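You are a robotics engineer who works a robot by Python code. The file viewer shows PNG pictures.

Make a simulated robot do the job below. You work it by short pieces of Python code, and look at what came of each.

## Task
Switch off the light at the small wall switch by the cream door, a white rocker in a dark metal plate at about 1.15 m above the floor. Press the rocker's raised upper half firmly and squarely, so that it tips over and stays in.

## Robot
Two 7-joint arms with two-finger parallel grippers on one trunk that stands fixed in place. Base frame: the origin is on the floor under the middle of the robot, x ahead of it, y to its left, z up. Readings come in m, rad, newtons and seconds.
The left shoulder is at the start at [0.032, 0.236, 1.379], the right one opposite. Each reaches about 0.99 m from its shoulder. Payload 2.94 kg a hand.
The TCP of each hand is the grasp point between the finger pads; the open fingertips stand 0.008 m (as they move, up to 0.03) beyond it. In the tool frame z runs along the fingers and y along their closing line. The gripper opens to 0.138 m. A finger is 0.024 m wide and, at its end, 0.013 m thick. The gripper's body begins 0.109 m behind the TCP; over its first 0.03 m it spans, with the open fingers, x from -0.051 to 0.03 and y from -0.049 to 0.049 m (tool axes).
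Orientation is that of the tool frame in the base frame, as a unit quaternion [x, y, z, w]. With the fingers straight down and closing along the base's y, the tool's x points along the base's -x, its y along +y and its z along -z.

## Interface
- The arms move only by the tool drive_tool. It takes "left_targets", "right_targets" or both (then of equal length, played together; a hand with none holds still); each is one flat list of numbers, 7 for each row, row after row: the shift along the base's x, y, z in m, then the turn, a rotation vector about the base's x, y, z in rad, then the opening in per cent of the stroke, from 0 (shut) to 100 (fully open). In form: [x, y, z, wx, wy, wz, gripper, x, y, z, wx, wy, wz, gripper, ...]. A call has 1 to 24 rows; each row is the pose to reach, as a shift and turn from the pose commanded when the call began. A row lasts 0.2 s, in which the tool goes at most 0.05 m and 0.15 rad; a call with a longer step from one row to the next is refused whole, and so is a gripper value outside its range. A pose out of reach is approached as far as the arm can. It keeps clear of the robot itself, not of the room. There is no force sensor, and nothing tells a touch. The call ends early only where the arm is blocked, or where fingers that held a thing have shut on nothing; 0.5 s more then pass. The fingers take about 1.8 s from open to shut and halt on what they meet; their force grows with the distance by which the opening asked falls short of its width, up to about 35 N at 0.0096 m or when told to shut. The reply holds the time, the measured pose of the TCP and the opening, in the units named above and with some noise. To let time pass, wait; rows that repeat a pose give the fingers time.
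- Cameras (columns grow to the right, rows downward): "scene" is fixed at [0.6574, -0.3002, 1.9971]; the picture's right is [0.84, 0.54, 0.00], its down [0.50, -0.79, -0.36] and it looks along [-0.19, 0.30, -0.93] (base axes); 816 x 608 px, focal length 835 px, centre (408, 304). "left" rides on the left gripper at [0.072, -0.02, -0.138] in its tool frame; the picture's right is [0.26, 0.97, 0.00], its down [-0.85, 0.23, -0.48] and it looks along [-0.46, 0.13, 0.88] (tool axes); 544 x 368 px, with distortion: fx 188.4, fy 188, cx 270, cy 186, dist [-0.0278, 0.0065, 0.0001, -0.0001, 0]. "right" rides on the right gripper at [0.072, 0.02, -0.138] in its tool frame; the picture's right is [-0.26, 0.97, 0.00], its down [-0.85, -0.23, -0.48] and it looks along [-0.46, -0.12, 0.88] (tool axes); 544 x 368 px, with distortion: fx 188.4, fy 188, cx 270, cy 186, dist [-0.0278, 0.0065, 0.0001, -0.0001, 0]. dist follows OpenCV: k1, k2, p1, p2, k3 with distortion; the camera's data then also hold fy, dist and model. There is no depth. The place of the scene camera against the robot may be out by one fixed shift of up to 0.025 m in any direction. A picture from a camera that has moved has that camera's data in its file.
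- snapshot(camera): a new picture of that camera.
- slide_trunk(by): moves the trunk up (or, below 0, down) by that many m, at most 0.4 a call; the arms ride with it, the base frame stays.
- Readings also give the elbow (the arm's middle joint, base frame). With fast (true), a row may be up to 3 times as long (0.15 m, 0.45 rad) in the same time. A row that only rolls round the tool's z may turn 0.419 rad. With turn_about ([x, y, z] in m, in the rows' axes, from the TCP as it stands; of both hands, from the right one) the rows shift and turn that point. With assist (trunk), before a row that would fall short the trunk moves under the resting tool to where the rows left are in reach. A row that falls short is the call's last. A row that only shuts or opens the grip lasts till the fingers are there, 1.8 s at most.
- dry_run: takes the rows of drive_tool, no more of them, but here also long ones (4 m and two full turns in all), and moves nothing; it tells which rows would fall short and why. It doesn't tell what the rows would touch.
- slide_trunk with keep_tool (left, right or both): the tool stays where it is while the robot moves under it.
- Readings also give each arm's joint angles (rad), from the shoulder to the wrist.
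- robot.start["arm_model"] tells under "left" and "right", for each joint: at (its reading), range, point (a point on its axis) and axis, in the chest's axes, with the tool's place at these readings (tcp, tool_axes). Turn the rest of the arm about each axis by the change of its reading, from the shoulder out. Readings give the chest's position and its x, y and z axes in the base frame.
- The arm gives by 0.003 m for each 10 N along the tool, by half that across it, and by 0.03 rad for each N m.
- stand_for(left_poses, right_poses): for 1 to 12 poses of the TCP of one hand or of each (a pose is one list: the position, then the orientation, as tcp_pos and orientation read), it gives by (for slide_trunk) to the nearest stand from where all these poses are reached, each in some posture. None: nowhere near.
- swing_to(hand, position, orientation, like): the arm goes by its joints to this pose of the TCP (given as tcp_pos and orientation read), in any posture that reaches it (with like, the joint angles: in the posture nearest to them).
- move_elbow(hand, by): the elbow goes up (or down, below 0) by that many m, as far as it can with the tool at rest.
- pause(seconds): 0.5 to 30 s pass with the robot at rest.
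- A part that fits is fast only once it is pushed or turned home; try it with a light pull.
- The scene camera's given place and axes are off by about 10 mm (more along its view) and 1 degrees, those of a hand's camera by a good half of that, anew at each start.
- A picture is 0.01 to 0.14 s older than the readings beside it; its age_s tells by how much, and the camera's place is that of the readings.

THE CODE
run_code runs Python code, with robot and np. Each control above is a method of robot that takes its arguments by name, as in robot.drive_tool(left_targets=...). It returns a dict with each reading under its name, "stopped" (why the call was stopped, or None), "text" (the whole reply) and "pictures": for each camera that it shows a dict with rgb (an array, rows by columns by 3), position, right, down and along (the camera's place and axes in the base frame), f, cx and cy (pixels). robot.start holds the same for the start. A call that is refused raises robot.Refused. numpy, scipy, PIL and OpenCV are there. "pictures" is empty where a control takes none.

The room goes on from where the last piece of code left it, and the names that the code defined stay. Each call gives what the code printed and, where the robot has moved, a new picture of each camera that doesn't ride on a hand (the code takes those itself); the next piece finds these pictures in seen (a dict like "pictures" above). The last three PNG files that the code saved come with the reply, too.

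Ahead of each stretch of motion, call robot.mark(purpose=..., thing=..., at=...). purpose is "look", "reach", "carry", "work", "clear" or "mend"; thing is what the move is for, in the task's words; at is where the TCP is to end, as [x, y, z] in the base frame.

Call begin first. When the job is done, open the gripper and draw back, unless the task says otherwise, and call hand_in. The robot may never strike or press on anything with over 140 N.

Request:
begin()

```text
The code runs in /workdir/runs/start0.
time_s: 0.0
left_tcp_pos: [0.4319, 0.0142, 1.4865]
left_orientation: [0.0, 1.0, 0.0, 0.0]
left_grip_width: 0.138
left_joint angles: [2.925, -0.41, 2.346, 1.62, 0.946, 1.995, 2.602]
left_elbow: [0.1205, -0.0616, 1.5811]
right_tcp_pos: [0.5094, -0.4888, 1.3665]
right_orientation: [-0.001, 1.0, -0.001, -0.001]
right_grip_width: 0.138
right_joint angles: [2.014, 0.159, 1.597, 1.642, 1.171, 1.874, 1.651]
right_elbow: [0.3898, -0.1709, 1.509]
trunk travel left (down, up): [-0.508, 0.226]
chest position: [0.007, -0.0003, 1.3377]
chest axes: [[0.9998, 0.0, -0.0176], [0.0, 1.0, 0.0003], [0.0176, -0.0003, 0.9998]]
at 0 s; pictures: scene
```

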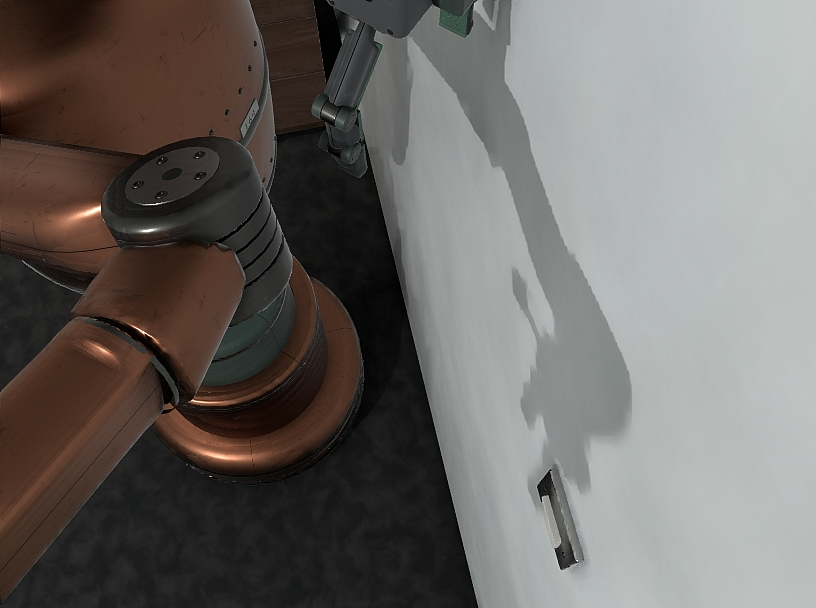

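```python
from PIL import Image
import json
print(robot.start.keys())
print(robot.start['arm_model'])
pics={}
for c in ['scene','left','right']:
    r=robot.snapshot(camera=c)
    p=r['pictures'][c]; pics[c]=p
    print(c,{k:v for k,v in p.items() if k!='rgb'})
    im=Image.fromarray(p['rgb'])
    if c=='scene':
        im.crop((488,440,628,600)).resize((980,1120),Image.BICUBIC).save('scene_crop.png')
    else:
        im.resize((1088,736),Image.BICUBIC).save(c+'.png')
```

```text
dict_keys(['stopped', 'text', 'time_s', 'left_tcp_pos', 'left_orientation', 'left_grip_width', 'left_joint angles', 'left_elbow', 'right_tcp_pos', 'right_orientation', 'right_grip_width', 'right_joint angles', 'right_elbow', 'trunk travel left (down, up)', 'chest position', 'chest axes', 'pictures', 'arm_model'])
{'left': {'at': [2.9257, -0.40998, 2.34642, 1.61879, 0.94614, 1.99578, 2.60298], 'range': [[-1.15192, 2.96706], [-0.40143, 2.56563], [-2.56563, 2.56563], [0.03491, 2.51327], [-2.86234, 2.86234], [-2.00713, 2.00713], [-3.00197, 3.00197]], 'point': [[0.0196, 0.1753, 0.0001], [0.0243, 0.2365, 0.0413], [0.0425, 0.142, 0.0992], [0.1099, -0.065, 0.2486], [0.2019, -0.0393, 0.3127], [0.4176, 0.0143, 0.4134], [0.4185, 0.0143, 0.3584]], 'axis': [[0.0001, -0.9554, -0.2952], [-0.9768, -0.0632, 0.2044], [-0.1623, 0.8415, -0.5154], [-0.5999, 0.3305, 0.7286], [-0.7747, -0.4674, -0.4259], [-0.5129, 0.8584, -0.0091], [-0.0175, 0.0001, 0.9998]], 'slides': [False, False, False, False, False, False, False], 'tcp': [0.4221, 0.0143, 0.1564], 'tool_axes': [[-0.9998, 0.0001, -0.0175], [0.0001, 1.0, -0.0001], [0.0175, -0.0001, -0.9998]]}, 'right': {'at': [2.01481, 0.15848, 1.59645, 1.64305, 1.17129, 1.87396, 1.65143], 'range': [[-1.15192, 2.96706], [-0.40143, 2.56563], [-2.56563, 2.56563], [0.03491, 2.51327],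 [-2.86234, 2.86234], [-2.00713, 2.00713], [-3.00197, 3.00197]], 'point': [[0.0196, -0.1745, 0.0002], [0.0394, -0.2392, 0.0301], [0.1398, -0.21, 0.071], [0.3784, -0.1713, 0.177], [0.4151, -0.2703, 0.2226], [0.4976, -0.4883, 0.2947], [0.4986, -0.4884, 0.2397]], 'axis': [[-0.0001, -0.9553, 0.2958], [0.4298, -0.2671, -0.8625], [0.8939, 0.2605, 0.3647], [0.4264, -0.2433, -0.8712], [0.0734, -0.9507, 0.3014], [0.9964, 0.0827, 0.0182], [0.0183, -0.0015, -0.9998]], 'slides': [False, False, False, False, False, False, False], 'tcp': [0.5023, -0.4887, 0.0377], 'tool_axes': [[-0.9998, -0.0022, -0.0183], [-0.0021, 1.0, -0.0016], [0.0183, -0.0015, -0.9998]]}}
scene {'position': array([ 0.6574, -0.3002,  1.9971]), 'right': array([0.8434, 0.5372, 0.    ]), 'down': array([ 0.5011, -0.7868, -0.3604]), 'along': array([-0.1936,  0.3039, -0.9328]), 'f': 835.2, 'cx': 408.0, 'cy': 304.0, 'age_s': 0.128}
left {'position': array([ 0.3592, -0.0067,  1.6245]), 'right': array([-0.2621,  0.9651,  0.0015]), 'down': array([0.8492, 0.2299, 0.4754]), 'along': array([ 0.4584,  0.1258, -0.8797]), 'f': 188.4, 'cx': 270.0, 'cy': 186.0, 'fy': 188.0, 'dist': array([-0.0278,  0.0065,  0.0001, -0.0001,  0.    ]), 'model': 'radial', 'age_s': 0.116}
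right {'position': array([ 0.437 , -0.4716,  1.5025]), 'right': array([ 2.612e-01,  9.652e-01, -4.000e-04]), 'down': array([ 0.8478, -0.2293,  0.4783]), 'along': array([ 0.4615, -0.1253, -0.8783]), 'f': 188.4, 'cx': 270.0, 'cy': 186.0, 'fy': 188.0, 'dist': array([-0.0278,  0.0065,  0.0001, -0.0001,  0.    ]), 'model': 'radial', 'age_s': 0.111}
at 0 s; pictures: scene_crop.png, left.png, right.png
```

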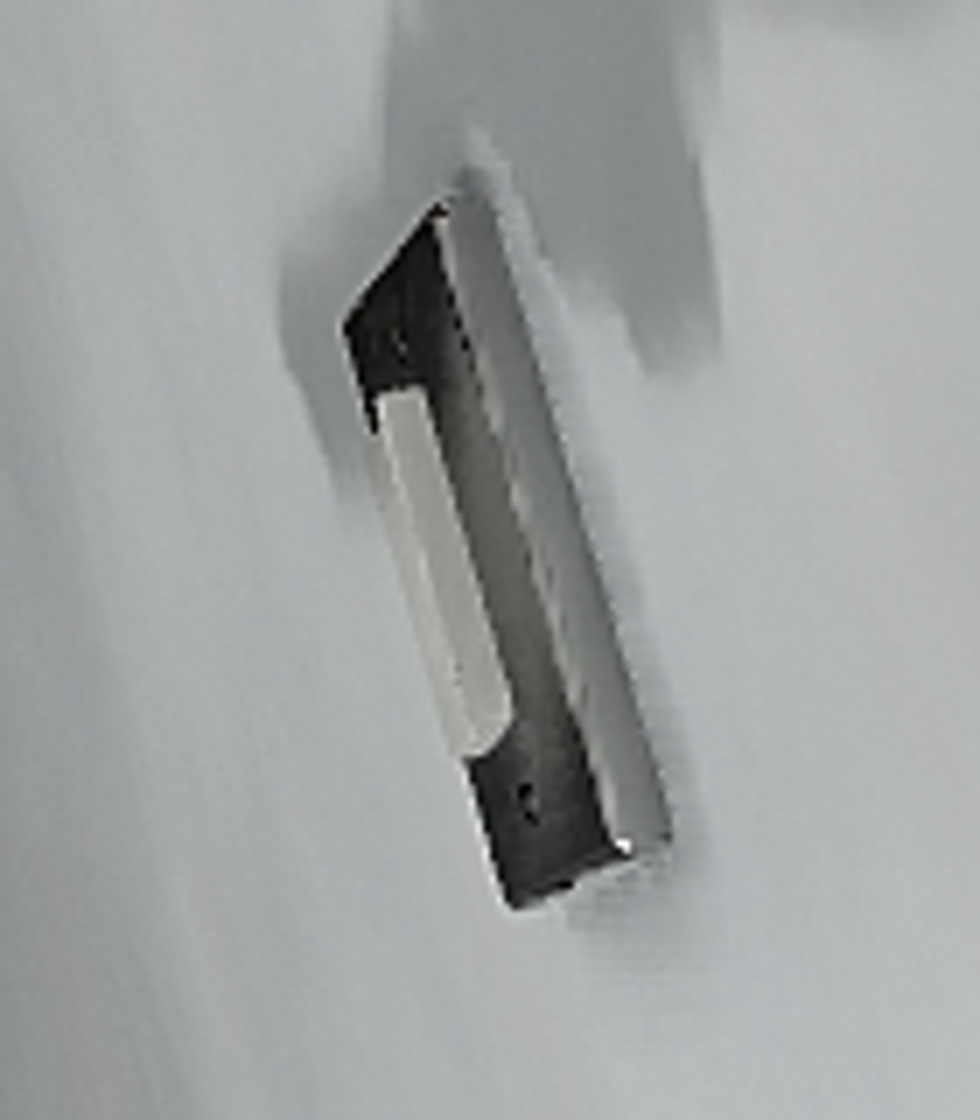

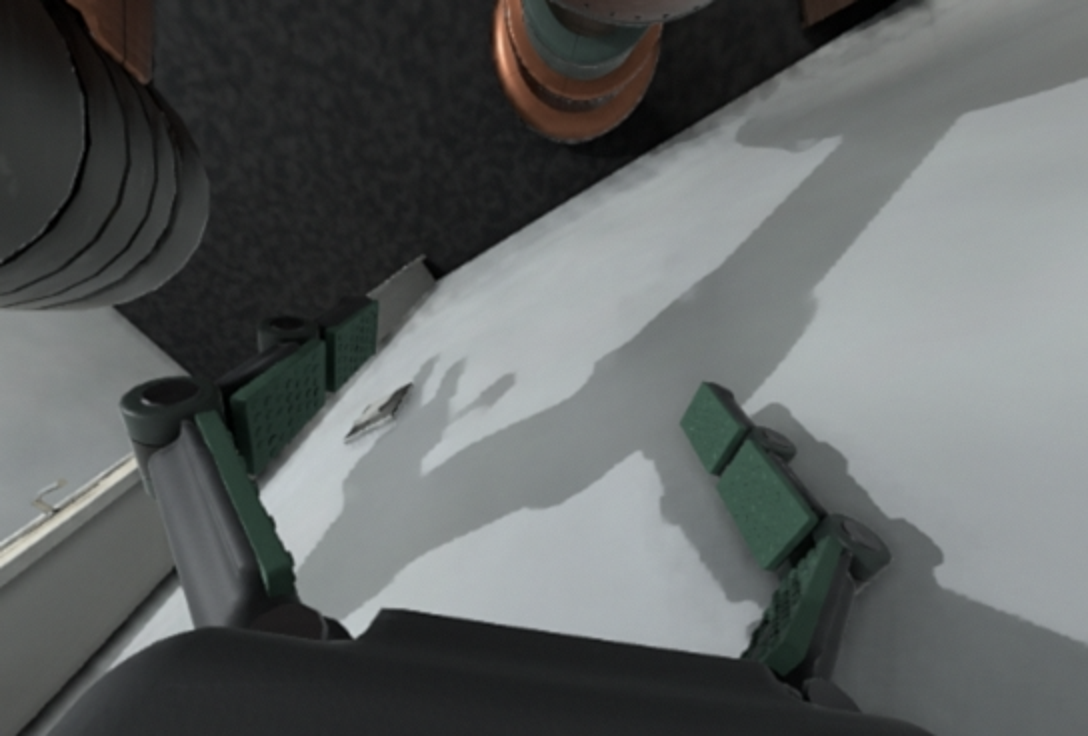

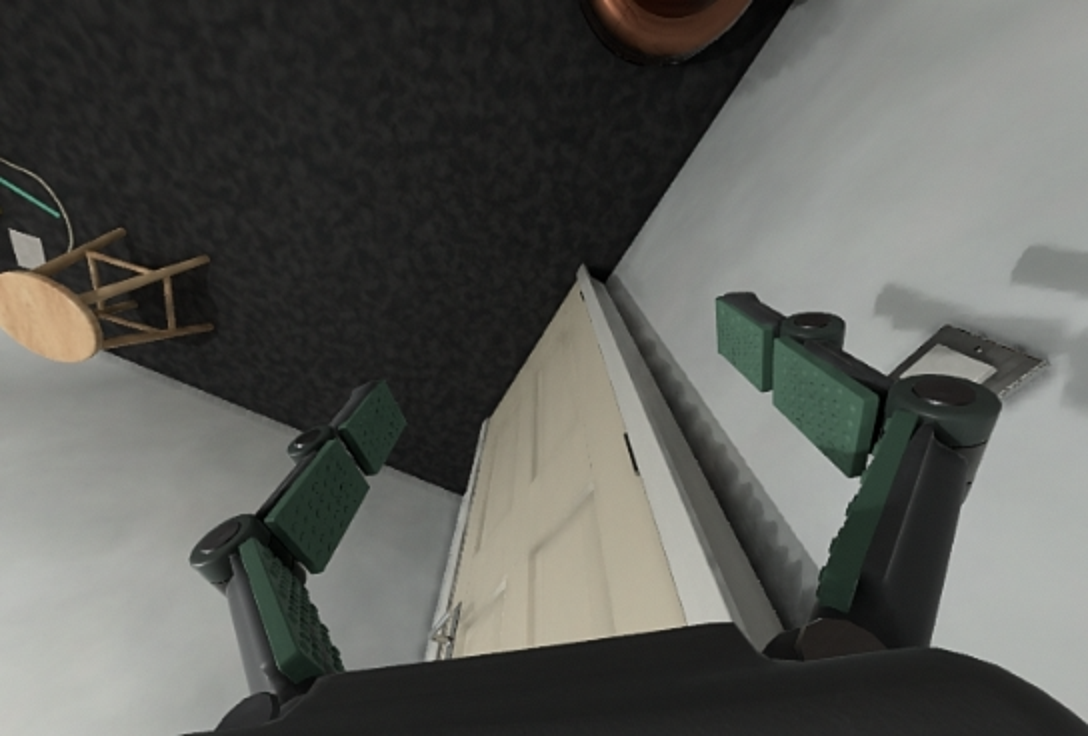

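```python
import cv2
from scipy.spatial.transform import Rotation as Rot
np.set_printoptions(precision=4,suppress=True)
def ray(p,u,v):
    if 'dist' in p:
        K=np.array([[p['f'],0,p['cx']],[0,p['fy'],p['cy']],[0,0,1]])
        x,y=cv2.undistortPoints(np.array([[[u,v]]],float),K,np.array(p['dist']))[0,0]
    else:
        x,y=(u-p['cx'])/p['f'],(v-p['cy'])/p['f']
    d=p['right']*x+p['down']*y+p['along']
    return np.array(p['position']),d/np.linalg.norm(d)
def proj(p,X):
    d=np.array(X)-p['position']
    x,y,z=d@p['right'],d@p['down'],d@p['along']
    x/=z;y/=z
    if 'dist' in p:
        k1,k2,p1,p2,k3=p['dist'];r2=x*x+y*y;s=1+k1*r2+k2*r2*r2
        x,y=x*s+2*p1*x*y+p2*(r2+2*x*x),y*s+p1*(r2+2*y*y)+2*p2*x*y
    return np.array([p['cx']+p['f']*x,p['cy']+p.get('fy',p['f'])*y])
def hit(p,u,v,n,c):
    o,d=ray(p,u,v); n=np.array(n)
    return o+d*(c-o@n)/(d@n)
def tri(rs):
    A=np.zeros((3,3));b=np.zeros(3)
    for o,d in rs:
        M=np.eye(3)-np.outer(d,d);A+=M;b+=M@o
    X=np.linalg.solve(A,b)
    return X,[np.linalg.norm(np.cross(X-o,d)) for o,d in rs]
for c,pts in {'scene':[(370,168),(405,305),(440,452),(477,605)],'left':[(220,139),(300,92),(400,31)],'right':[(305,138),(350,70),(394,3)]}.items():
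    P=np.array([hit(pics[c],u,v,[0,0,1],0) for u,v in pts]);print(c,P)
    d=P[-1]-P[0];print(np.degrees(np.arctan2(d[1],d[0])))
print(tri([ray(pics['scene'],552,520),ray(pics['left'],188,207),ray(pics['right'],473,188)]))
for c,box in {'left':(160,180,220,230),'right':(430,150,540,230)}.items():
    im=Image.fromarray(pics[c]['rgb']).crop(box); im.resize((im.width*10,im.height*10),Image.BICUBIC).save(c+'_c.png')
```

```text
scene [[-0.059   0.631   0.    ]
 [ 0.2379  0.344   0.    ]
 [ 0.5121  0.0706  0.    ]
 [ 0.7639 -0.1786  0.    ]]
-44.531274389433236
left [[ 0.8714 -0.3138  0.    ]
 [ 0.3426  0.2326  0.    ]
 [-0.2052  0.7726  0.    ]]
134.74122509683838
right [[ 0.877  -0.3016  0.    ]
 [ 0.4923  0.082   0.    ]
 [ 0.2044  0.3667  0.    ]]
135.1823238503245
(array([ 0.7122, -0.1456,  1.1922]), [np.float64(0.00962633001443665), np.float64(0.0041419163990402425), np.float64(0.008983494564156409)])
at 0 s; pictures: left_c.png, right_c.png
```

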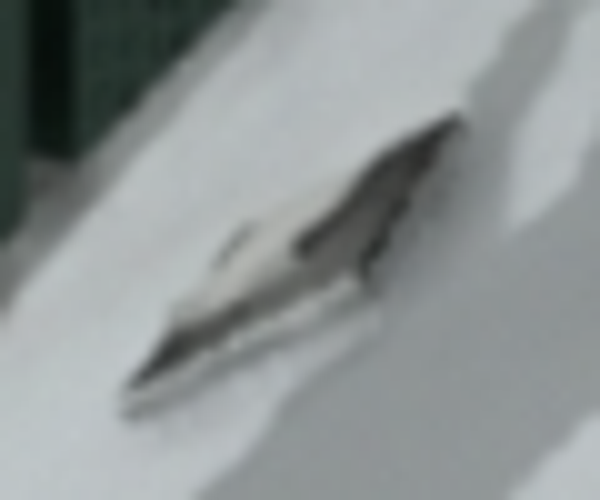

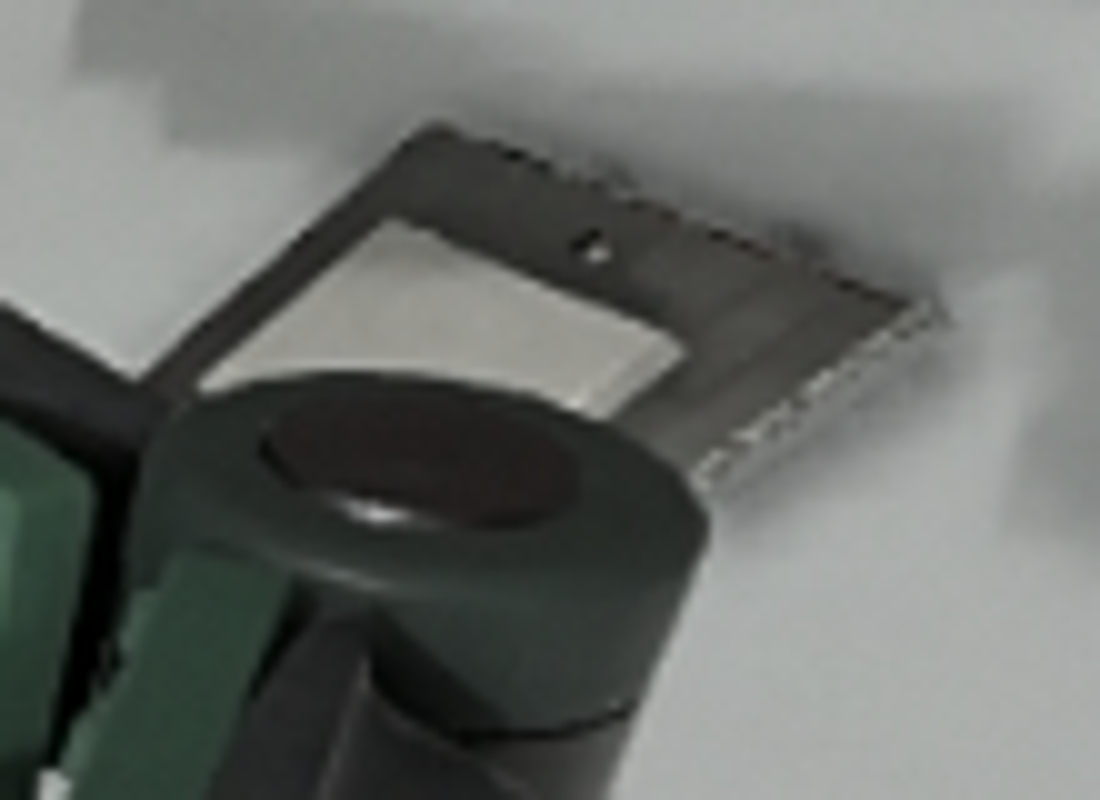

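```python
n=np.array([1,1,0])/2**.5; t=np.array([1,-1,0])/2**.5; up=np.array([0,0,1.])
W=np.array([t,n,up])
S=lambda u,v:ray(pics['scene'],488+u/7-.5,440+v/7-.5)
Rr=lambda u,v:ray(pics['right'],430+u/10-.5,150+v/10-.5)
L=lambda u,v:ray(pics['left'],160+u/10-.5,180+v/10-.5)
for nm,rs in {'BL':[S(342,325),Rr(435,120),L(462,115)],'TL':[S(440,205),Rr(925,300),L(365,280)],'TR':[S(630,855),L(122,395)],'rockTL':[S(378,398),Rr(680,350),L(295,250)]}.items():
    X,e=tri(rs);print(nm,X,W@X,np.round(e,4))
    for o,d in rs: print('    ',W@(o+d*(0.397-o@n)/(d@n)))
st=robot.snapshot(camera='right')
p0=np.array(st['right_tcp_pos']);R0=Rot.from_quat(st['right_orientation'])
def Rtool(roll,pitch=0):
    z=n;x=-up;y=np.cross(z,x)
    return Rot.from_rotvec(-t*np.radians(pitch))*Rot.from_matrix(np.array([x,y,z]).T)*Rot.from_rotvec([0,0,np.radians(roll)])
goal=W.T@np.array([0.615,0.30,1.19])
for roll in [0,-45,45,90,-90,180]:
    rv=(Rtool(roll)*R0.inv()).as_rotvec()
    r=robot.dry_run(right_targets=[*(goal-p0),*rv,0,*(goal+0.09*n-p0),*rv,0])
    print(roll,np.linalg.norm(rv),r['text'])
```

```text
BL [ 0.683  -0.1141  1.1445] [0.5636 0.4023 1.1445] [0.0134 0.0109 0.0074]
     [0.5828 0.397  1.2034]
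     [0.5547 0.397  1.1532]
     [0.564  0.397  1.1376]
TL [ 0.6825 -0.1131  1.2293] [0.5626 0.4026 1.2293] [0.0128 0.0106 0.0072]
     [0.5817 0.397  1.2882]
     [0.5537 0.397  1.2361]
     [0.5632 0.397  1.224 ]
TR [ 0.7523 -0.1783  1.2113] [0.658  0.4059 1.2113] [0.0076 0.0076]
     [0.6589 0.397  1.2919]
     [0.655 0.397 1.214]
rockTL [ 0.6896 -0.1362  1.2171] [0.5839 0.3913 1.2171] [0.0119 0.0094 0.0084]
     [0.5944 0.397  1.2147]
     [0.5751 0.397  1.2187]
     [0.6114 0.397  1.1747]
Traceback (most recent call last):
  File "code3", line 11, in <module>
    p0=np.array(st['right_tcp_pos']);R0=Rot.from_quat(st['right_orientation'])
                ~~^^^^^^^^^^^^^^^^^
KeyError: 'right_tcp_pos'
at 0 s; pictures: none, as the robot has not moved
```

```python
st=robot.start
p0=np.array(st['right_tcp_pos']);R0=Rot.from_quat(st['right_orientation'])
def Rtool(roll,pitch=0):
    z=n;x=-up;y=np.cross(z,x)
    return Rot.from_rotvec(-t*np.radians(pitch))*Rot.from_matrix(np.array([x,y,z]).T)*Rot.from_rotvec([0,0,np.radians(roll)])
goal=W.T@np.array([0.603,0.30,1.20])
print(goal)
for roll in [0,-45,45,90,-90,180]:
    rv=(Rtool(roll)*R0.inv()).as_rotvec()
    r=robot.dry_run(right_targets=[float(v) for v in [*(goal-p0),*rv,0,*(goal+0.1*n-p0),*rv,0]])
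    print(roll,np.linalg.norm(rv),r['text'])
print(r.keys())
```

```text
[ 0.6385 -0.2143  1.2   ]
0 1.7194991722051214 right hand would fall short: row 1, 2 (row 1: the arm would meet the other arm; short by 0.088 m and 0.436 rad; another posture of the arm reaches the last pose; with assist the robot looks for a place from which the rows are in reach)
-45 2.0948750930966655 right hand would fall short: row 1, 2 (row 1: the arm would meet the other arm; short by 0.107 m and 0.646 rad; another posture of the arm reaches the last pose; with assist the robot looks for a place from which the rows are in reach)
45 1.5736257492066044 right hand would fall short: row 1, 2 (row 1: joint 3, 6 at its end (1 is at the shoulder); short by 0.059 m and 0.279 rad; another posture of the arm reaches the last pose; with assist the robot looks for a place from which the rows are in reach)
90 1.7209272937146212 right hand would fall short: row 1, 2 (row 1: joint 3, 6 at its end (1 is at the shoulder); short by 0.063 m and 0.314 rad; another posture of the arm reaches the last pose; with assist the robot looks for a place from which the rows are in reach)
-90 2.5930028986387454 right hand would fall short: row 1, 2 (row 1: joint 3, 5, 6 at its end (1 is at the shoulder); short by 0.066 m and 0.489 rad; another posture of the arm reaches the last pose; with assist the robot looks for a place from which the rows are in reach)
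180 2.595716984855077 right hand would fall short: row 1, 2 (row 1: joint 6, 7 at its end (1 is at the shoulder); short by 0.122 m and 0.925 rad; another posture of the arm reaches the last pose; with assist the robot looks for a place from which the rows are in reach)
dict_keys(['stopped', 'text', 'right hand would fall short', 'pictures'])
at 0 s; pictures: scene
```

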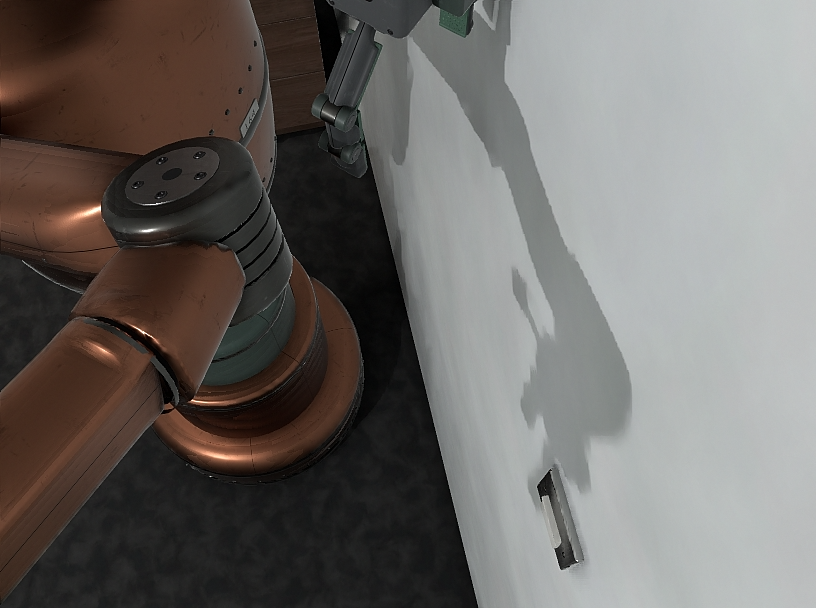

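```python
from scipy.optimize import least_squares
AM=st['arm_model']
Cp=np.array(st['chest position']);CA=np.array(st['chest axes']).T
def fk(q,h='right',Cp=Cp,CA=CA):
    m=AM[h];R=np.eye(3);T=np.zeros(3);pts=[]
    for i in range(7):
        p=np.array(m['point'][i]);a=np.array(m['axis'][i]);a=a/np.linalg.norm(a)
        pts.append(Cp+CA@(R@p+T))
        Ri=Rot.from_rotvec(a*(q[i]-m['at'][i])).as_matrix()
        T=R@(p-Ri@p)+T;R=R@Ri
    return Cp+CA@(R@np.array(m['tcp'])+T),CA@R@np.array(m['tool_axes']).T,np.array(pts)
q0=np.array(st['right_joint angles'])
print(fk(q0)); print(fk(st['left_joint angles'],'left'))
rng=np.array(AM['right']['range'])
def ik(p,R,qs,qref,w=0.01):
    def f(q):
        P,RR,_=fk(q)
        return np.r_[(P-p)*10,Rot.from_matrix(RR@R.as_matrix().T).as_rotvec()*3,w*(q-qref)]
    s=least_squares(f,np.clip(qs,rng[:,0]+.16,rng[:,1]-.16),bounds=(rng[:,0]+.15,rng[:,1]-.15))
    return s.x,np.linalg.norm(s.fun[:6])
rs=np.random.RandomState(0)
goal=W.T@np.array([0.603,0.29,1.20])
sols={}
for roll in [0,45,90,-90,180]:
    out=[]
    for k in range(14):
        q,e=ik(goal,Rtool(roll),q0 if k==0 else rs.uniform(rng[:,0],rng[:,1]),q0)
        if e<0.005 and not any(np.linalg.norm(q-o)<.2 for o in out): out.append(q)
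    out.sort(key=lambda q:np.linalg.norm(q-q0)); sols[roll]=out
    for q in out[:3]: print(roll,q,round(np.linalg.norm(q-q0),2),'elbow',fk(q)[2][3])
```

```text
(array([ 0.5099, -0.4892,  1.3659]), array([[-0.9999, -0.0029, -0.0006],
       [-0.003 ,  1.    , -0.0009],
       [ 0.0006, -0.001 , -0.9999]]), array([[ 0.0266, -0.1748,  1.3375],
       [ 0.0469, -0.2395,  1.367 ],
       [ 0.1481, -0.2104,  1.4061],
       [ 0.3886, -0.1719,  1.5077],
       [ 0.4262, -0.2709,  1.5526],
       [ 0.5101, -0.4889,  1.623 ],
       [ 0.5101, -0.489 ,  1.568 ]]))
(array([0.432 , 0.0145, 1.4863]), array([[-0.9999, -0.0003, -0.0002],
       [-0.0003,  1.    ,  0.0001],
       [ 0.0002,  0.0001, -0.9999]]), array([[ 0.0266,  0.175 ,  1.3375],
       [ 0.032 ,  0.2362,  1.3786],
       [ 0.0513,  0.1417,  1.4362],
       [ 0.1215, -0.0654,  1.5842],
       [ 0.2146, -0.0395,  1.6466],
       [ 0.432 ,  0.0144,  1.7433],
       [ 0.4319,  0.0144,  1.6883]]))
0 [ 0.3181  1.118  -0.5623  1.9364 -0.0067  0.138   1.0927] 3.64 elbow [ 0.1399 -0.5712  1.1784]
0 [ 0.6518  1.388  -0.761   1.8692 -2.7123 -0.2214 -2.1501] 6.55 elbow [ 0.1745 -0.5958  1.3007]
45 [ 0.3353  1.1712 -0.5799  2.0542  0.6298  0.048   1.2843] 3.54 elbow [ 0.1399 -0.5797  1.1968]
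45 [ 0.5773  1.3861 -0.7988  2.1385  1.7697  0.1726  0.35  ] 3.81 elbow [ 0.1623 -0.5986  1.289 ]
45 [ 0.5691 -0.1666  0.8866  1.7705 -2.0694  1.6117  2.771 ] 3.81 elbow [ 0.2359 -0.1906  1.0261]
90 [ 0.3263  1.1714 -0.5003  2.1142  1.1513 -0.0396  1.5819] 3.49 elbow [ 0.1384 -0.5808  1.1982]
90 [ 0.5384  1.3661 -0.7386  2.1358  1.7977  0.1365  1.0979] 3.61 elbow [ 0.1592 -0.5981  1.2795]
90 [ 0.2962  0.301   0.3153  1.7319 -1.6561  1.0584 -2.5528] 5.56 elbow [ 0.1652 -0.3614  1.0053]
-90 [ 0.3437  0.1664  0.4498  1.7378 -1.7655  1.2095  0.5649] 3.79 elbow [ 0.1805 -0.3147  0.9991]
180 [ 0.4626  1.3151 -0.5828  2.1164  2.0516  0.0256  2.4078] 3.67 elbow [ 0.1533 -0.5958  1.2584]
180 [ 0.233   0.9477 -0.2198  2.122   1.4066 -0.3427  2.8068] 3.69 elbow [ 0.1279 -0.544   1.1268]
180 [ 0.3097  0.2575  0.3575  1.7335 -1.6916  1.1069 -0.9878] 4.49 elbow [ 0.1698 -0.3466  1.0024]
at 0 s; pictures: none, as the robot has not moved
```

```python
def ik_el(p,R,qs,ez):
    def f(q):
        P,RR,pts=fk(q)
        return np.r_[(P-p)*10,Rot.from_matrix(RR@R.as_matrix().T).as_rotvec()*3,(pts[3][2]-ez)*2,0.001*(q-qs)]
    s=least_squares(f,np.clip(qs,rng[:,0]+.11,rng[:,1]-.11),bounds=(rng[:,0]+.1,rng[:,1]-.1))
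    return s.x,np.linalg.norm(s.fun[:7])
def pathinfo(q):
    g=fk(q)[0];d=(g-p0)/np.linalg.norm(g-p0)
    dev=0;zmin=9;nmax=-9;nel=-9;ln=0;last=p0
    for s in np.linspace(0,1,30):
        P,R,pts=fk(q0+(q-q0)*s)
        a=np.clip((P-p0)@d,0,np.linalg.norm(g-p0))
        dev=max(dev,np.linalg.norm(P-p0-a*d));zmin=min(zmin,P[2]);nmax=max(nmax,P@n);nel=max(nel,(pts@n).max());ln+=np.linalg.norm(P-last);last=P
    return np.round([dev,zmin,nmax,nel,ln],3)
for roll,qs in [(0,[.3,1.1,-.5,1.9,0,.14,1.1]),(0,[.3,.8,-.2,1.9,1.2,-.4,0]),(90,[.3,1.1,-.5,2.1,1.15,0,1.58]),(180,[.3,1.1,-.5,2.1,2,-.3,2.4])]:
  for ez in [1.05,1.12,1.2,1.3,1.4]:
    g=W.T@np.array([0.603,0.22,1.205])
    q,e=ik_el(g,Rtool(roll),np.array(qs,float),ez)
    q2,e2=ik(g+0.18*n,Rtool(roll),q,q)
    print(roll,ez,np.round(q,2),round(e,3),pathinfo(q),'->',np.round(q2,2),round(e2,3))
```

```text
0 1.05 [ 0.1   0.67  0.14  1.82 -1.27  0.78  2.09] 0.0 [0.395 1.205 0.22  0.153 1.33 ] -> [ 0.47  0.5  -0.1   1.54 -1.51  0.65  2.17] 0.0
0 1.12 [ 0.07  0.96 -0.12  1.86 -0.84  0.47  1.83] 0.0 [0.446 1.205 0.223 0.153 1.489] -> [ 0.54  0.8  -0.49  1.58 -1.01  0.3   1.96] 0.0
0 1.2 [ 0.09  1.22 -0.39  2.02  0.05  0.23  1.06] 0.0 [0.498 1.205 0.229 0.153 1.646] -> [ 0.61  0.95 -0.76  1.77  0.05  0.03  1.04] 0.0
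0 1.3 [ 0.26  1.49 -0.61  2.2   1.24  0.26  0.04] 0.0 [0.545 1.205 0.245 0.153 1.791] -> [ 0.55  0.88 -0.58  1.91  0.93 -0.2   0.12] 0.0
0 1.4 [ 1.04  1.66 -1.54  2.23  1.49  0.56 -0.11] 0.0 [0.641 1.205 0.298 0.159 1.969] -> [ 1.32  1.24 -1.59  1.96  2.    0.46 -0.45] 0.0
0 1.05 [ 0.07  0.67  0.19  2.2   1.53 -0.76 -0.53] 0.0 [0.418 1.205 0.22  0.153 1.442] -> [ 0.43  0.42 -0.08  1.93  1.13 -0.75 -0.42] 0.0
0 1.12 [ 0.04  0.95  0.04  2.2   1.67 -0.47 -0.55] 0.0 [0.46  1.205 0.222 0.153 1.565] -> [ 0.45  0.58 -0.22  1.93  1.15 -0.58 -0.32] 0.0
0 1.2 [ 0.06  1.2  -0.1   2.19  1.98 -0.23 -0.73] 0.0 [0.494 1.205 0.227 0.153 1.667] -> [ 0.46  0.65 -0.29  1.93  1.14 -0.5  -0.26] 0.0
0 1.3 [ 0.17  1.39 -0.22  2.09  2.76 -0.18 -1.38] 0.067 [0.509 1.206 0.24  0.153 1.707] -> [ 0.89  1.16 -0.9   1.85  2.71  0.04 -1.33] 0.0
0 1.4 [ 1.04  1.66 -1.54  2.23  1.49  0.56 -0.11] 0.0 [0.641 1.205 0.298 0.159 1.969] -> [ 1.32  1.24 -1.59  1.96  2.    0.46 -0.45] 0.0
90 1.05 [ 0.07  0.67  0.19  2.2   1.53 -0.76  1.04] 0.0 [0.418 1.205 0.22  0.153 1.442] -> [ 0.43  0.42 -0.08  1.93  1.13 -0.75  1.15] 0.0
90 1.12 [ 0.04  0.95  0.04  2.2   1.67 -0.47  1.02] 0.0 [0.46  1.205 0.222 0.153 1.565] -> [ 0.45  0.58 -0.22  1.93  1.15 -0.58  1.25] 0.0
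90 1.2 [ 0.09  1.22 -0.39  2.02  0.05  0.23  2.63] 0.0 [0.498 1.205 0.229 0.153 1.646] -> [ 0.61  0.95 -0.76  1.77  0.05  0.03  2.61] 0.0
90 1.3 [ 0.26  1.49 -0.61  2.2   1.24  0.26  1.61] 0.0 [0.545 1.205 0.245 0.153 1.791] -> [ 0.55  0.88 -0.58  1.91  0.93 -0.2   1.69] 0.0
90 1.4 [ 1.04  1.66 -1.54  2.23  1.49  0.56  1.46] 0.0 [0.641 1.205 0.298 0.159 1.969] -> [ 1.32  1.24 -1.59  1.96  2.    0.46  1.12] 0.0
180 1.05 [ 0.07  0.67  0.19  2.2   1.53 -0.76  2.61] 0.0 [0.418 1.205 0.22  0.153 1.442] -> [ 0.43  0.42 -0.08  1.93  1.13 -0.75  2.72] 0.0
180 1.12 [ 0.04  0.95  0.04  2.2   1.67 -0.47  2.59] 0.0 [0.46  1.205 0.222 0.153 1.565] -> [ 0.45  0.58 -0.22  1.93  1.15 -0.58  2.83] 0.0
180 1.2 [ 0.06  1.2  -0.1   2.19  1.98 -0.23  2.41] 0.0 [0.494 1.205 0.227 0.153 1.667] -> [ 0.45  0.61 -0.25  1.93  1.14 -0.54  2.85] 0.0
180 1.3 [ 0.17  1.39 -0.22  2.09  2.76 -0.18  1.76] 0.067 [0.509 1.206 0.24  0.153 1.707] -> [ 0.89  1.16 -0.9   1.85  2.71  0.04  1.81] 0.0
180 1.4 [ 0.19  1.42 -0.24  2.11  2.76 -0.16  1.79] 0.253 [0.518 1.209 0.243 0.153 1.732] -> [ 0.89  1.16 -0.9   1.85  2.71  0.04  1.81] 0.0
at 0 s; pictures: none, as the robot has not moved
```

```python
def ik_q2(p,R,qs,v):
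    def f(q):
        P,RR,pts=fk(q)
        return np.r_[(P-p)*10,Rot.from_matrix(RR@R.as_matrix().T).as_rotvec()*3,(q[1]-v),0.001*(q-qs)]
    s=least_squares(f,np.clip(qs,rng[:,0]+.06,rng[:,1]-.06),bounds=(rng[:,0]+.05,rng[:,1]-.05))
    return s.x,np.linalg.norm(s.fun[:7])
for nn in [0.22,0.28]:
 for roll in [0,-90]:
  for v in [-0.25,-0.1,0.05,0.2,0.4]:
    g=W.T@np.array([0.603,nn,1.205])
    q,e=ik_q2(g,Rtool(roll),np.array([.3,.2,.5,1.8,-1.7,1.2,2.1+np.radians(roll)]),v)
    q2,e2=ik(g+(0.39-nn)*n,Rtool(roll),q,q)
    print(nn,roll,np.round(q,2),round(e,3),pathinfo(q),fk(q)[2][3],'->',np.round(q2,2),round(e2,3))
q,e=ik_q2(W.T@np.array([0.603,.25,1.205]),Rtool(0),np.array([.3,.2,.5,1.8,-1.7,1.2,2.1]),0.1)
for s in np.linspace(0,1,11):
    P,R,pts=fk(q0+(q-q0)*s);print(P,R[:,2],pts[3])
```

```text
0.22 0 [ 0.74 -0.23  1.27  1.88 -2.17  1.96  1.91] 0.02 [0.286 1.205 0.22  0.174 0.938] [ 0.2723 -0.1624  1.0586] -> [ 0.69 -0.25  0.86  1.62 -2.22  1.47  1.9 ] 0.0
0.22 0 [ 0.52 -0.1   0.96  1.85 -1.97  1.72  2.05] 0.0 [0.292 1.205 0.22  0.165 0.977] [ 0.2247 -0.2197  1.0156] -> [ 0.67 -0.23  0.82  1.62 -2.19  1.45  1.92] 0.0
0.22 0 [ 0.37  0.05  0.73  1.83 -1.81  1.51  2.12] 0.0 [0.305 1.205 0.22  0.159 1.034] [ 0.1847 -0.2782  0.9957] -> [ 0.56 -0.08  0.58  1.59 -2.04  1.28  2.03] 0.0
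0.22 0 [ 0.27  0.2   0.56  1.82 -1.68  1.32  2.16] 0.0 [0.323 1.205 0.22  0.155 1.098] [ 0.1529 -0.3332  0.9925] -> [ 0.5   0.07  0.39  1.58 -1.91  1.12  2.1 ] 0.0
0.22 0 [ 0.18  0.4   0.37  1.81 -1.52  1.08  2.16] 0.0 [0.351 1.205 0.22  0.153 1.192] [ 0.1199 -0.4016  1.0065] -> [ 0.45  0.26  0.18  1.57 -1.74  0.92  2.16] 0.0
0.22 -90 [ 0.74 -0.23  1.27  1.88 -2.17  1.96  0.34] 0.02 [0.286 1.205 0.22  0.174 0.938] [ 0.2723 -0.1624  1.0586] -> [ 0.69 -0.25  0.86  1.62 -2.22  1.47  0.33] 0.0
0.22 -90 [ 0.52 -0.1   0.96  1.85 -1.97  1.72  0.48] 0.0 [0.292 1.205 0.22  0.165 0.977] [ 0.2247 -0.2197  1.0156] -> [ 0.67 -0.23  0.82  1.62 -2.19  1.45  0.35] 0.0
0.22 -90 [ 0.37  0.05  0.73  1.83 -1.81  1.51  0.55] 0.0 [0.305 1.205 0.22  0.159 1.034] [ 0.1847 -0.2782  0.9957] -> [ 0.56 -0.08  0.58  1.59 -2.04  1.28  0.46] 0.0
0.22 -90 [ 0.27  0.2   0.56  1.82 -1.68  1.32  0.59] 0.0 [0.323 1.205 0.22  0.155 1.098] [ 0.1529 -0.3332  0.9925] -> [ 0.5   0.07  0.39  1.58 -1.91  1.12  0.53] 0.0
0.22 -90 [ 0.18  0.4   0.37  1.81 -1.52  1.08  0.59] 0.0 [0.351 1.205 0.22  0.153 1.192] [ 0.1199 -0.4016  1.0065] -> [ 0.45  0.26  0.18  1.57 -1.74  0.92  0.59] 0.0
0.28 0 [ 0.69 -0.25  1.09  1.81 -2.18  1.77  1.92] 0.0 [0.28  1.205 0.28  0.174 1.002] [ 0.2603 -0.1563  1.0512] -> [ 0.69 -0.25  0.86  1.62 -2.22  1.47  1.9 ] 0.0
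0.28 0 [ 0.51 -0.1   0.81  1.78 -2.    1.56  2.04] 0.0 [0.289 1.205 0.28  0.165 1.047] [ 0.2243 -0.2167  1.0156] -> [ 0.63 -0.17  0.72  1.61 -2.13  1.38  1.96] 0.0
0.28 0 [ 0.4   0.05  0.6   1.77 -1.86  1.37  2.11] 0.0 [0.304 1.205 0.28  0.159 1.103] [ 0.197  -0.2732  1.0009] -> [ 0.54 -0.03  0.51  1.59 -1.99  1.23  2.05] 0.0
0.28 0 [ 0.33  0.2   0.44  1.76 -1.74  1.2   2.16] 0.0 [0.323 1.205 0.28  0.155 1.167] [ 0.1751 -0.3274  0.9995] -> [ 0.49  0.12  0.34  1.58 -1.87  1.08  2.11] 0.0
0.28 0 [ 0.26  0.4   0.25  1.75 -1.57  0.97  2.18] 0.0 [0.354 1.205 0.28  0.153 1.262] [ 0.153  -0.3953  1.014 ] -> [ 0.45  0.31  0.13  1.57 -1.7   0.88  2.17] 0.0
0.28 -90 [ 0.69 -0.25  1.09  1.81 -2.18  1.77  0.35] 0.0 [0.28  1.205 0.28  0.174 1.002] [ 0.2603 -0.1563  1.0512] -> [ 0.69 -0.25  0.86  1.62 -2.22  1.47  0.33] 0.0
0.28 -90 [ 0.51 -0.1   0.81  1.78 -2.    1.56  0.47] 0.0 [0.289 1.205 0.28  0.165 1.047] [ 0.2243 -0.2167  1.0156] -> [ 0.63 -0.17  0.72  1.61 -2.13  1.38  0.39] 0.0
0.28 -90 [ 0.4   0.05  0.6   1.77 -1.86  1.37  0.54] 0.0 [0.304 1.205 0.28  0.159 1.103] [ 0.197  -0.2732  1.0009] -> [ 0.54 -0.03  0.51  1.59 -1.99  1.23  0.48] 0.0
0.28 -90 [ 0.33  0.2   0.44  1.76 -1.74  1.2   0.59] 0.0 [0.323 1.205 0.28  0.155 1.167] [ 0.1751 -0.3274  0.9995] -> [ 0.49  0.12  0.34  1.58 -1.87  1.08  0.54] 0.0
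0.28 -90 [ 0.26  0.4   0.25  1.75 -1.58  0.97  0.61] 0.0 [0.354 1.205 0.28  0.153 1.262] [ 0.153  -0.3953  1.014 ] -> [ 0.45  0.31  0.13  1.57 -1.7   0.88  0.6 ] 0.0
[ 0.5099 -0.4892  1.3659] [-0.0006 -0.0009 -0.9999] [ 0.3886 -0.1719  1.5077]
[ 0.4097 -0.54    1.3293] [-0.4101 -0.116  -0.9045] [ 0.4097 -0.1871  1.4506]
[ 0.3129 -0.5628  1.342 ] [-0.7574 -0.1328 -0.6391] [ 0.4212 -0.2028  1.3908]
[ 0.2438 -0.5552  1.392 ] [-0.9634 -0.0526 -0.2624] [ 0.4227 -0.2186  1.33  ]
[ 0.2188 -0.5207  1.4581] [-0.9844  0.1038  0.1417] [ 0.4143 -0.2339  1.2697]
[ 0.2425 -0.467   1.516 ] [-0.8207  0.302   0.4849] [ 0.3961 -0.2485  1.2112]
[ 0.3076 -0.4046  1.5434] [-0.5142  0.5013  0.6958] [ 0.3685 -0.2618  1.1561]
[ 0.3973 -0.3442  1.5254] [-0.1351  0.6639  0.7355] [ 0.3321 -0.2734  1.1057]
[ 0.4898 -0.2947  1.4576] [0.2368 0.7606 0.6044] [ 0.2879 -0.2829  1.0615]
[ 0.5638 -0.2624  1.346 ] [0.5323 0.7756 0.3391] [ 0.2369 -0.2899  1.0245]
[ 0.6032 -0.2496  1.205 ] [ 0.707   0.7071 -0.    ] [ 0.1804 -0.2943  0.9957]
at 0 s; pictures: none, as the robot has not moved
```

```python
import time
def rod(a,th):
    K=np.array([[0,-a[2],a[1]],[a[2],0,-a[0]],[-a[1],a[0],0]])
    return np.eye(3)+np.sin(th)[:,None,None]*K+(1-np.cos(th))[:,None,None]*(K@K)
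def fkb(Q):
    m=AM['right'];N=len(Q);R=np.tile(np.eye(3),(N,1,1));T=np.zeros((N,3));pts=[]
    for i in range(7):
        p=np.array(m['point'][i]);a=np.array(m['axis'][i]);a=a/np.linalg.norm(a)
        pts.append(Cp+(R@p+T)@CA.T)
        Ri=rod(a,Q[:,i]-m['at'][i])
        T=np.einsum('nij,nj->ni',R,p-Ri@p)+T;R=R@Ri
    return Cp+(R@np.array(m['tcp'])+T)@CA.T,CA@R@np.array(m['tool_axes']).T,np.stack(pts,1)
G=W.T@np.array([0.603,0.29,1.205]);RG=Rtool(90)
def plan(qe,wp=8,N=12):
    def f(x):
        Q=np.vstack([q0,x.reshape(N,7)]);P,R,pts=fkb(Q)
        return np.r_[np.diff(Q,axis=0).ravel(),wp*np.diff(P,axis=0).ravel(),0.7*np.diff(R,axis=0).ravel(),100*(P[-1]-G),20*(R[-1]-RG.as_matrix()).ravel()]
    x0=(q0+np.linspace(0,1,N+1)[1:,None]*(qe-q0)).ravel()
    s=least_squares(f,x0,bounds=(np.tile(rng[:,0]+.12,N),np.tile(rng[:,1]-.12,N)),max_nfev=60)
    return np.vstack([q0,s.x.reshape(N,7)])
plans={}
for wp in [3,6,12]:
    Q=plan(np.array([0.2,0.6,0.1,2.1,1.4,-0.76,1.04]),wp);plans[wp]=Q
    P,R,pts=fkb(Q)
    print(wp,'len',np.linalg.norm(np.diff(P,axis=0),axis=1).sum())
    for i in range(0,13,2): print(np.round(Q[i],2),np.round(P[i],2),np.round(R[i][:,2],2),np.round(pts[i,3],2))
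    rows=[]
    for i in range(1,13): rows+=[*(P[i]-p0),*(Rot.from_matrix(R[i])*R0.inv()).as_rotvec(),0]
    rows+=[*(G+0.11*n-p0),*(RG*R0.inv()).as_rotvec(),0]
    print(robot.dry_run(right_targets=[float(v) for v in rows])['text'])
```

```text
3 len 0.5286025490696689
[2.01 0.16 1.6  1.64 1.17 1.87 1.65] [ 0.51 -0.49  1.37] [-0. -0. -1.] [ 0.39 -0.17  1.51]
[ 1.65 -0.08  1.2   1.62  1.24  1.59  1.54] [ 0.56 -0.52  1.36] [-0.12 -0.66 -0.74] [ 0.4  -0.12  1.36]
[ 1.22 -0.18  0.79  1.65  1.29  1.22  1.46] [ 0.62 -0.53  1.37] [-0.01 -0.99 -0.16] [ 0.37 -0.13  1.21]
[ 0.79 -0.1   0.43  1.74  1.31  0.81  1.39] [ 0.67 -0.49  1.37] [ 0.28 -0.86  0.42] [ 0.31 -0.19  1.08]
[0.44 0.15 0.17 1.86 1.34 0.38 1.34] [ 0.7  -0.41  1.35] [ 0.62 -0.35  0.7 ] [ 0.22 -0.3   1.01]
[ 0.25  0.51  0.    1.99  1.37 -0.03  1.28] [ 0.69 -0.31  1.29] [0.8  0.28 0.53] [ 0.15 -0.42  1.03]
[ 0.22  0.87 -0.15  2.13  1.39 -0.44  1.22] [ 0.63 -0.22  1.21] [0.71 0.71 0.  ] [ 0.13 -0.53  1.11]
right hand would fall short: row 9, 10, 11, 12, 13 (row 9: joint 3, 6 at its end (1 is at the shoulder); short by 0.011 m and 1.082 rad; another posture of the arm reaches the last pose; with assist the robot looks for a place from which the rows are in reach)
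6 len 0.3708849523445535
[2.01 0.16 1.6  1.64 1.17 1.87 1.65] [ 0.51 -0.49  1.37] [-0. -0. -1.] [ 0.39 -0.17  1.51]
[ 1.58 -0.15  1.07  1.64  1.2   1.74  1.61] [ 0.55 -0.47  1.35] [-0.2  -0.64 -0.74] [ 0.4  -0.11  1.33]
[ 1.08 -0.25  0.54  1.66  1.17  1.5   1.6 ] [ 0.59 -0.44  1.34] [-0.14 -0.98 -0.14] [ 0.34 -0.11  1.16]
[ 0.61 -0.1   0.08  1.73  1.12  1.18  1.59] [ 0.62 -0.4   1.32] [ 0.16 -0.86  0.48] [ 0.26 -0.19  1.04]
[ 0.29  0.27 -0.2   1.84  1.08  0.82  1.6 ] [ 0.64 -0.34  1.29] [ 0.52 -0.31  0.79] [ 0.16 -0.34  1.  ]
[ 0.19  0.74 -0.34  1.97  1.07  0.43  1.62] [ 0.64 -0.28  1.25] [0.73 0.35 0.58] [ 0.12 -0.49  1.06]
[ 0.33  1.18 -0.51  2.11  1.07 -0.03  1.66] [ 0.63 -0.22  1.21] [0.71 0.71 0.  ] [ 0.14 -0.58  1.2 ]
right hand would fall short: row 5, 9, 10, 11, 12, 13 (row 5: the arm would meet the robot's body; short by 0.014 m and 0.192 rad; another posture of the arm reaches the last pose; with assist the robot looks for a place from which the rows are in reach)
12 len 0.33839794112252347
[2.01 0.16 1.6  1.64 1.17 1.87 1.65] [ 0.51 -0.49  1.37] [-0. -0. -1.] [ 0.39 -0.17  1.51]
[ 1.55 -0.18  1.03  1.66  1.16  1.8   1.63] [ 0.54 -0.45  1.34] [-0.25 -0.63 -0.74] [ 0.39 -0.1   1.31]
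[ 1.02 -0.28  0.45  1.68  1.1   1.6   1.63] [ 0.56 -0.41  1.32] [-0.2  -0.97 -0.13] [ 0.33 -0.1   1.15]
[ 0.53 -0.13 -0.02  1.74  1.02  1.3   1.64] [ 0.59 -0.37  1.3 ] [ 0.1  -0.86  0.51] [ 0.23 -0.18  1.03]
[ 0.23  0.26 -0.28  1.85  0.97  0.92  1.65] [ 0.61 -0.32  1.27] [ 0.48 -0.3   0.82] [ 0.14 -0.33  0.99]
[ 0.15  0.75 -0.39  1.98  0.95  0.5   1.69] [ 0.62 -0.27  1.24] [0.7  0.37 0.61] [ 0.11 -0.49  1.06]
[ 0.34  1.18 -0.53  2.1   0.96 -0.01  1.77] [ 0.63 -0.22  1.21] [0.71 0.71 0.  ] [ 0.14 -0.58  1.2 ]
right hand would fall short: row 5, 9, 10, 11, 12, 13 (row 5: the arm would meet the robot's body; short by 0.025 m and 0.332 rad; another posture of the arm reaches the last pose; with assist the robot looks for a place from which the rows are in reach)
at 0 s; pictures: scene
```

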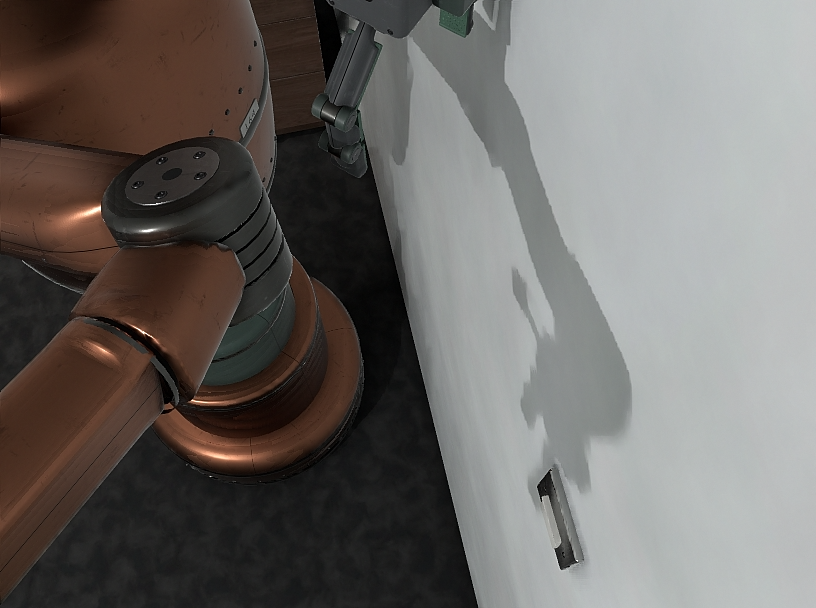

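```python
G=W.T@np.array([0.603,0.22,1.205])
ql,e=ik_el(G,RG,np.array([0.04,0.95,0.04,2.2,1.67,-0.47,1.02]),1.10);print(ql,e)
robot.mark(purpose='reach',thing='wall switch rocker',at=G.tolist())
try:
    r=robot.swing_to(hand='right',position=G.tolist(),orientation=RG.as_quat().tolist(),like=ql.tolist())
    print(r['text'])
    pA=robot.snapshot(camera='right')['pictures']['right']
    Image.fromarray(pA['rgb']).resize((1088,736),Image.BICUBIC).save('right.png')
except robot.Refused as ex: print('refused',ex)
```

```text
[ 0.0406  0.8744  0.0804  2.199   1.6255 -0.543   1.0342] 3.753200950712336e-07
refused it found no way there; nothing moved
at 0 s; pictures: scene
```

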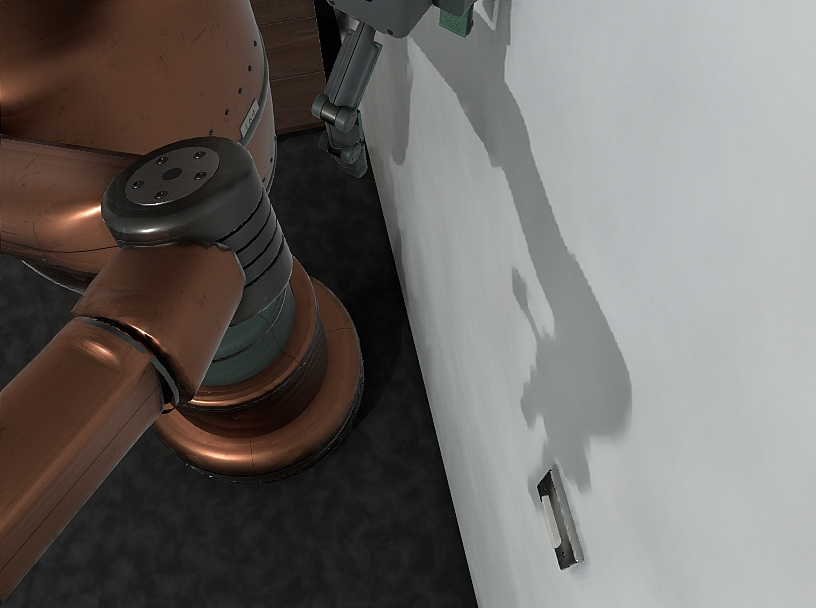

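```python
def Rl(roll,pitch=0,yaw=0):
    return Rot.from_rotvec(up*np.radians(yaw))*Rtool(roll,pitch)
print(Rl(90,10,-10).as_matrix()[:,2])
for roll in [0,45,90,135]:
  for pitch,yaw in [(0,0),(10,0),(0,-10),(8,-8)]:
    rv=(Rl(roll,pitch,yaw)*R0.inv()).as_rotvec()
    rows=[]
    for nn in [0.34,0.37,0.40]: rows+=[*(W.T@np.array([0.603,nn,1.205])-p0),*rv,0]
    print(roll,pitch,yaw,robot.dry_run(right_targets=[float(v) for v in rows])['text'][:140])
```

```text
[ 0.8067  0.5649 -0.1736]
0 0 0 right hand would fall short: row 1, 2, 3 (row 1: the arm would meet the other arm; short by 0.105 m and 0.489 rad; another posture of the ar
0 10 0 right hand would fall short: row 1, 2, 3 (row 1: the arm would meet the other arm; short by 0.079 m and 0.314 rad; another posture of the ar
0 0 -10 right hand would fall short: row 1, 2, 3 (row 1: joint 3, 5 at its end (1 is at the shoulder); short by 0.052 m and 0.227 rad; another postu
0 8 -8 right hand would fall short: row 1, 2, 3 (row 1: joint 3, 5 at its end (1 is at the shoulder); short by 0.018 m and 0.07 rad; another postur
45 0 0 right hand would fall short: row 1, 2, 3 (row 1: the arm would meet the other arm; short by 0.09 m and 0.367 rad; another posture of the arm
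45 10 0 right hand would fall short: row 1, 2, 3 (row 1: the arm would meet the other arm; short by 0.08 m and 0.297 rad; another posture of the arm
45 0 -10 right hand would fall short: row 1, 2, 3 (row 1: the arm would meet the other arm; short by 0.103 m and 0.419 rad; another posture of the ar
45 8 -8 right hand would fall short: row 1, 2, 3 (row 1: the arm would meet the other arm; short by 0.061 m and 0.227 rad; another posture of the ar
90 0 0 right hand would fall short: row 1, 2, 3 (row 1: joint 3, 6 at its end (1 is at the shoulder); short by 0.06 m and 0.279 rad; another postur
90 10 0 right hand would fall short: row 1, 2, 3 (row 1: the arm would meet the other arm; short by 0.069 m and 0.279 rad; another posture of the ar
90 0 -10 right hand would fall short: row 1, 2, 3 (row 1: the arm would meet the other arm; short by 0.094 m and 0.454 rad; another posture of the ar
90 8 -8 right hand would fall short: row 1, 2, 3 (row 1: the arm would meet the other arm; short by 0.085 m and 0.384 rad; another posture of the ar
135 0 0 right hand would fall short: row 1, 2, 3 (row 1: joint 3, 6 at its end (1 is at the shoulder); short by 0.072 m and 0.401 rad; another postu
135 10 0 right hand would fall short: row 1, 2, 3 (row 1: joint 3, 6, 7 at its end (1 is at the shoulder); short by 0.026 m and 0.14 rad; another pos
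135 0 -10 right hand would fall short: row 1, 2, 3 (row 1: joint 3, 6 at its end (1 is at the shoulder); short by 0.067 m and 0.401 rad; another postu
135 8 -8 right hand would fall short: row 1, 2, 3 (row 1: the arm would meet the other arm; short by 0.073 m and 0.401 rad; another posture of the ar
at 0 s; pictures: scene
```

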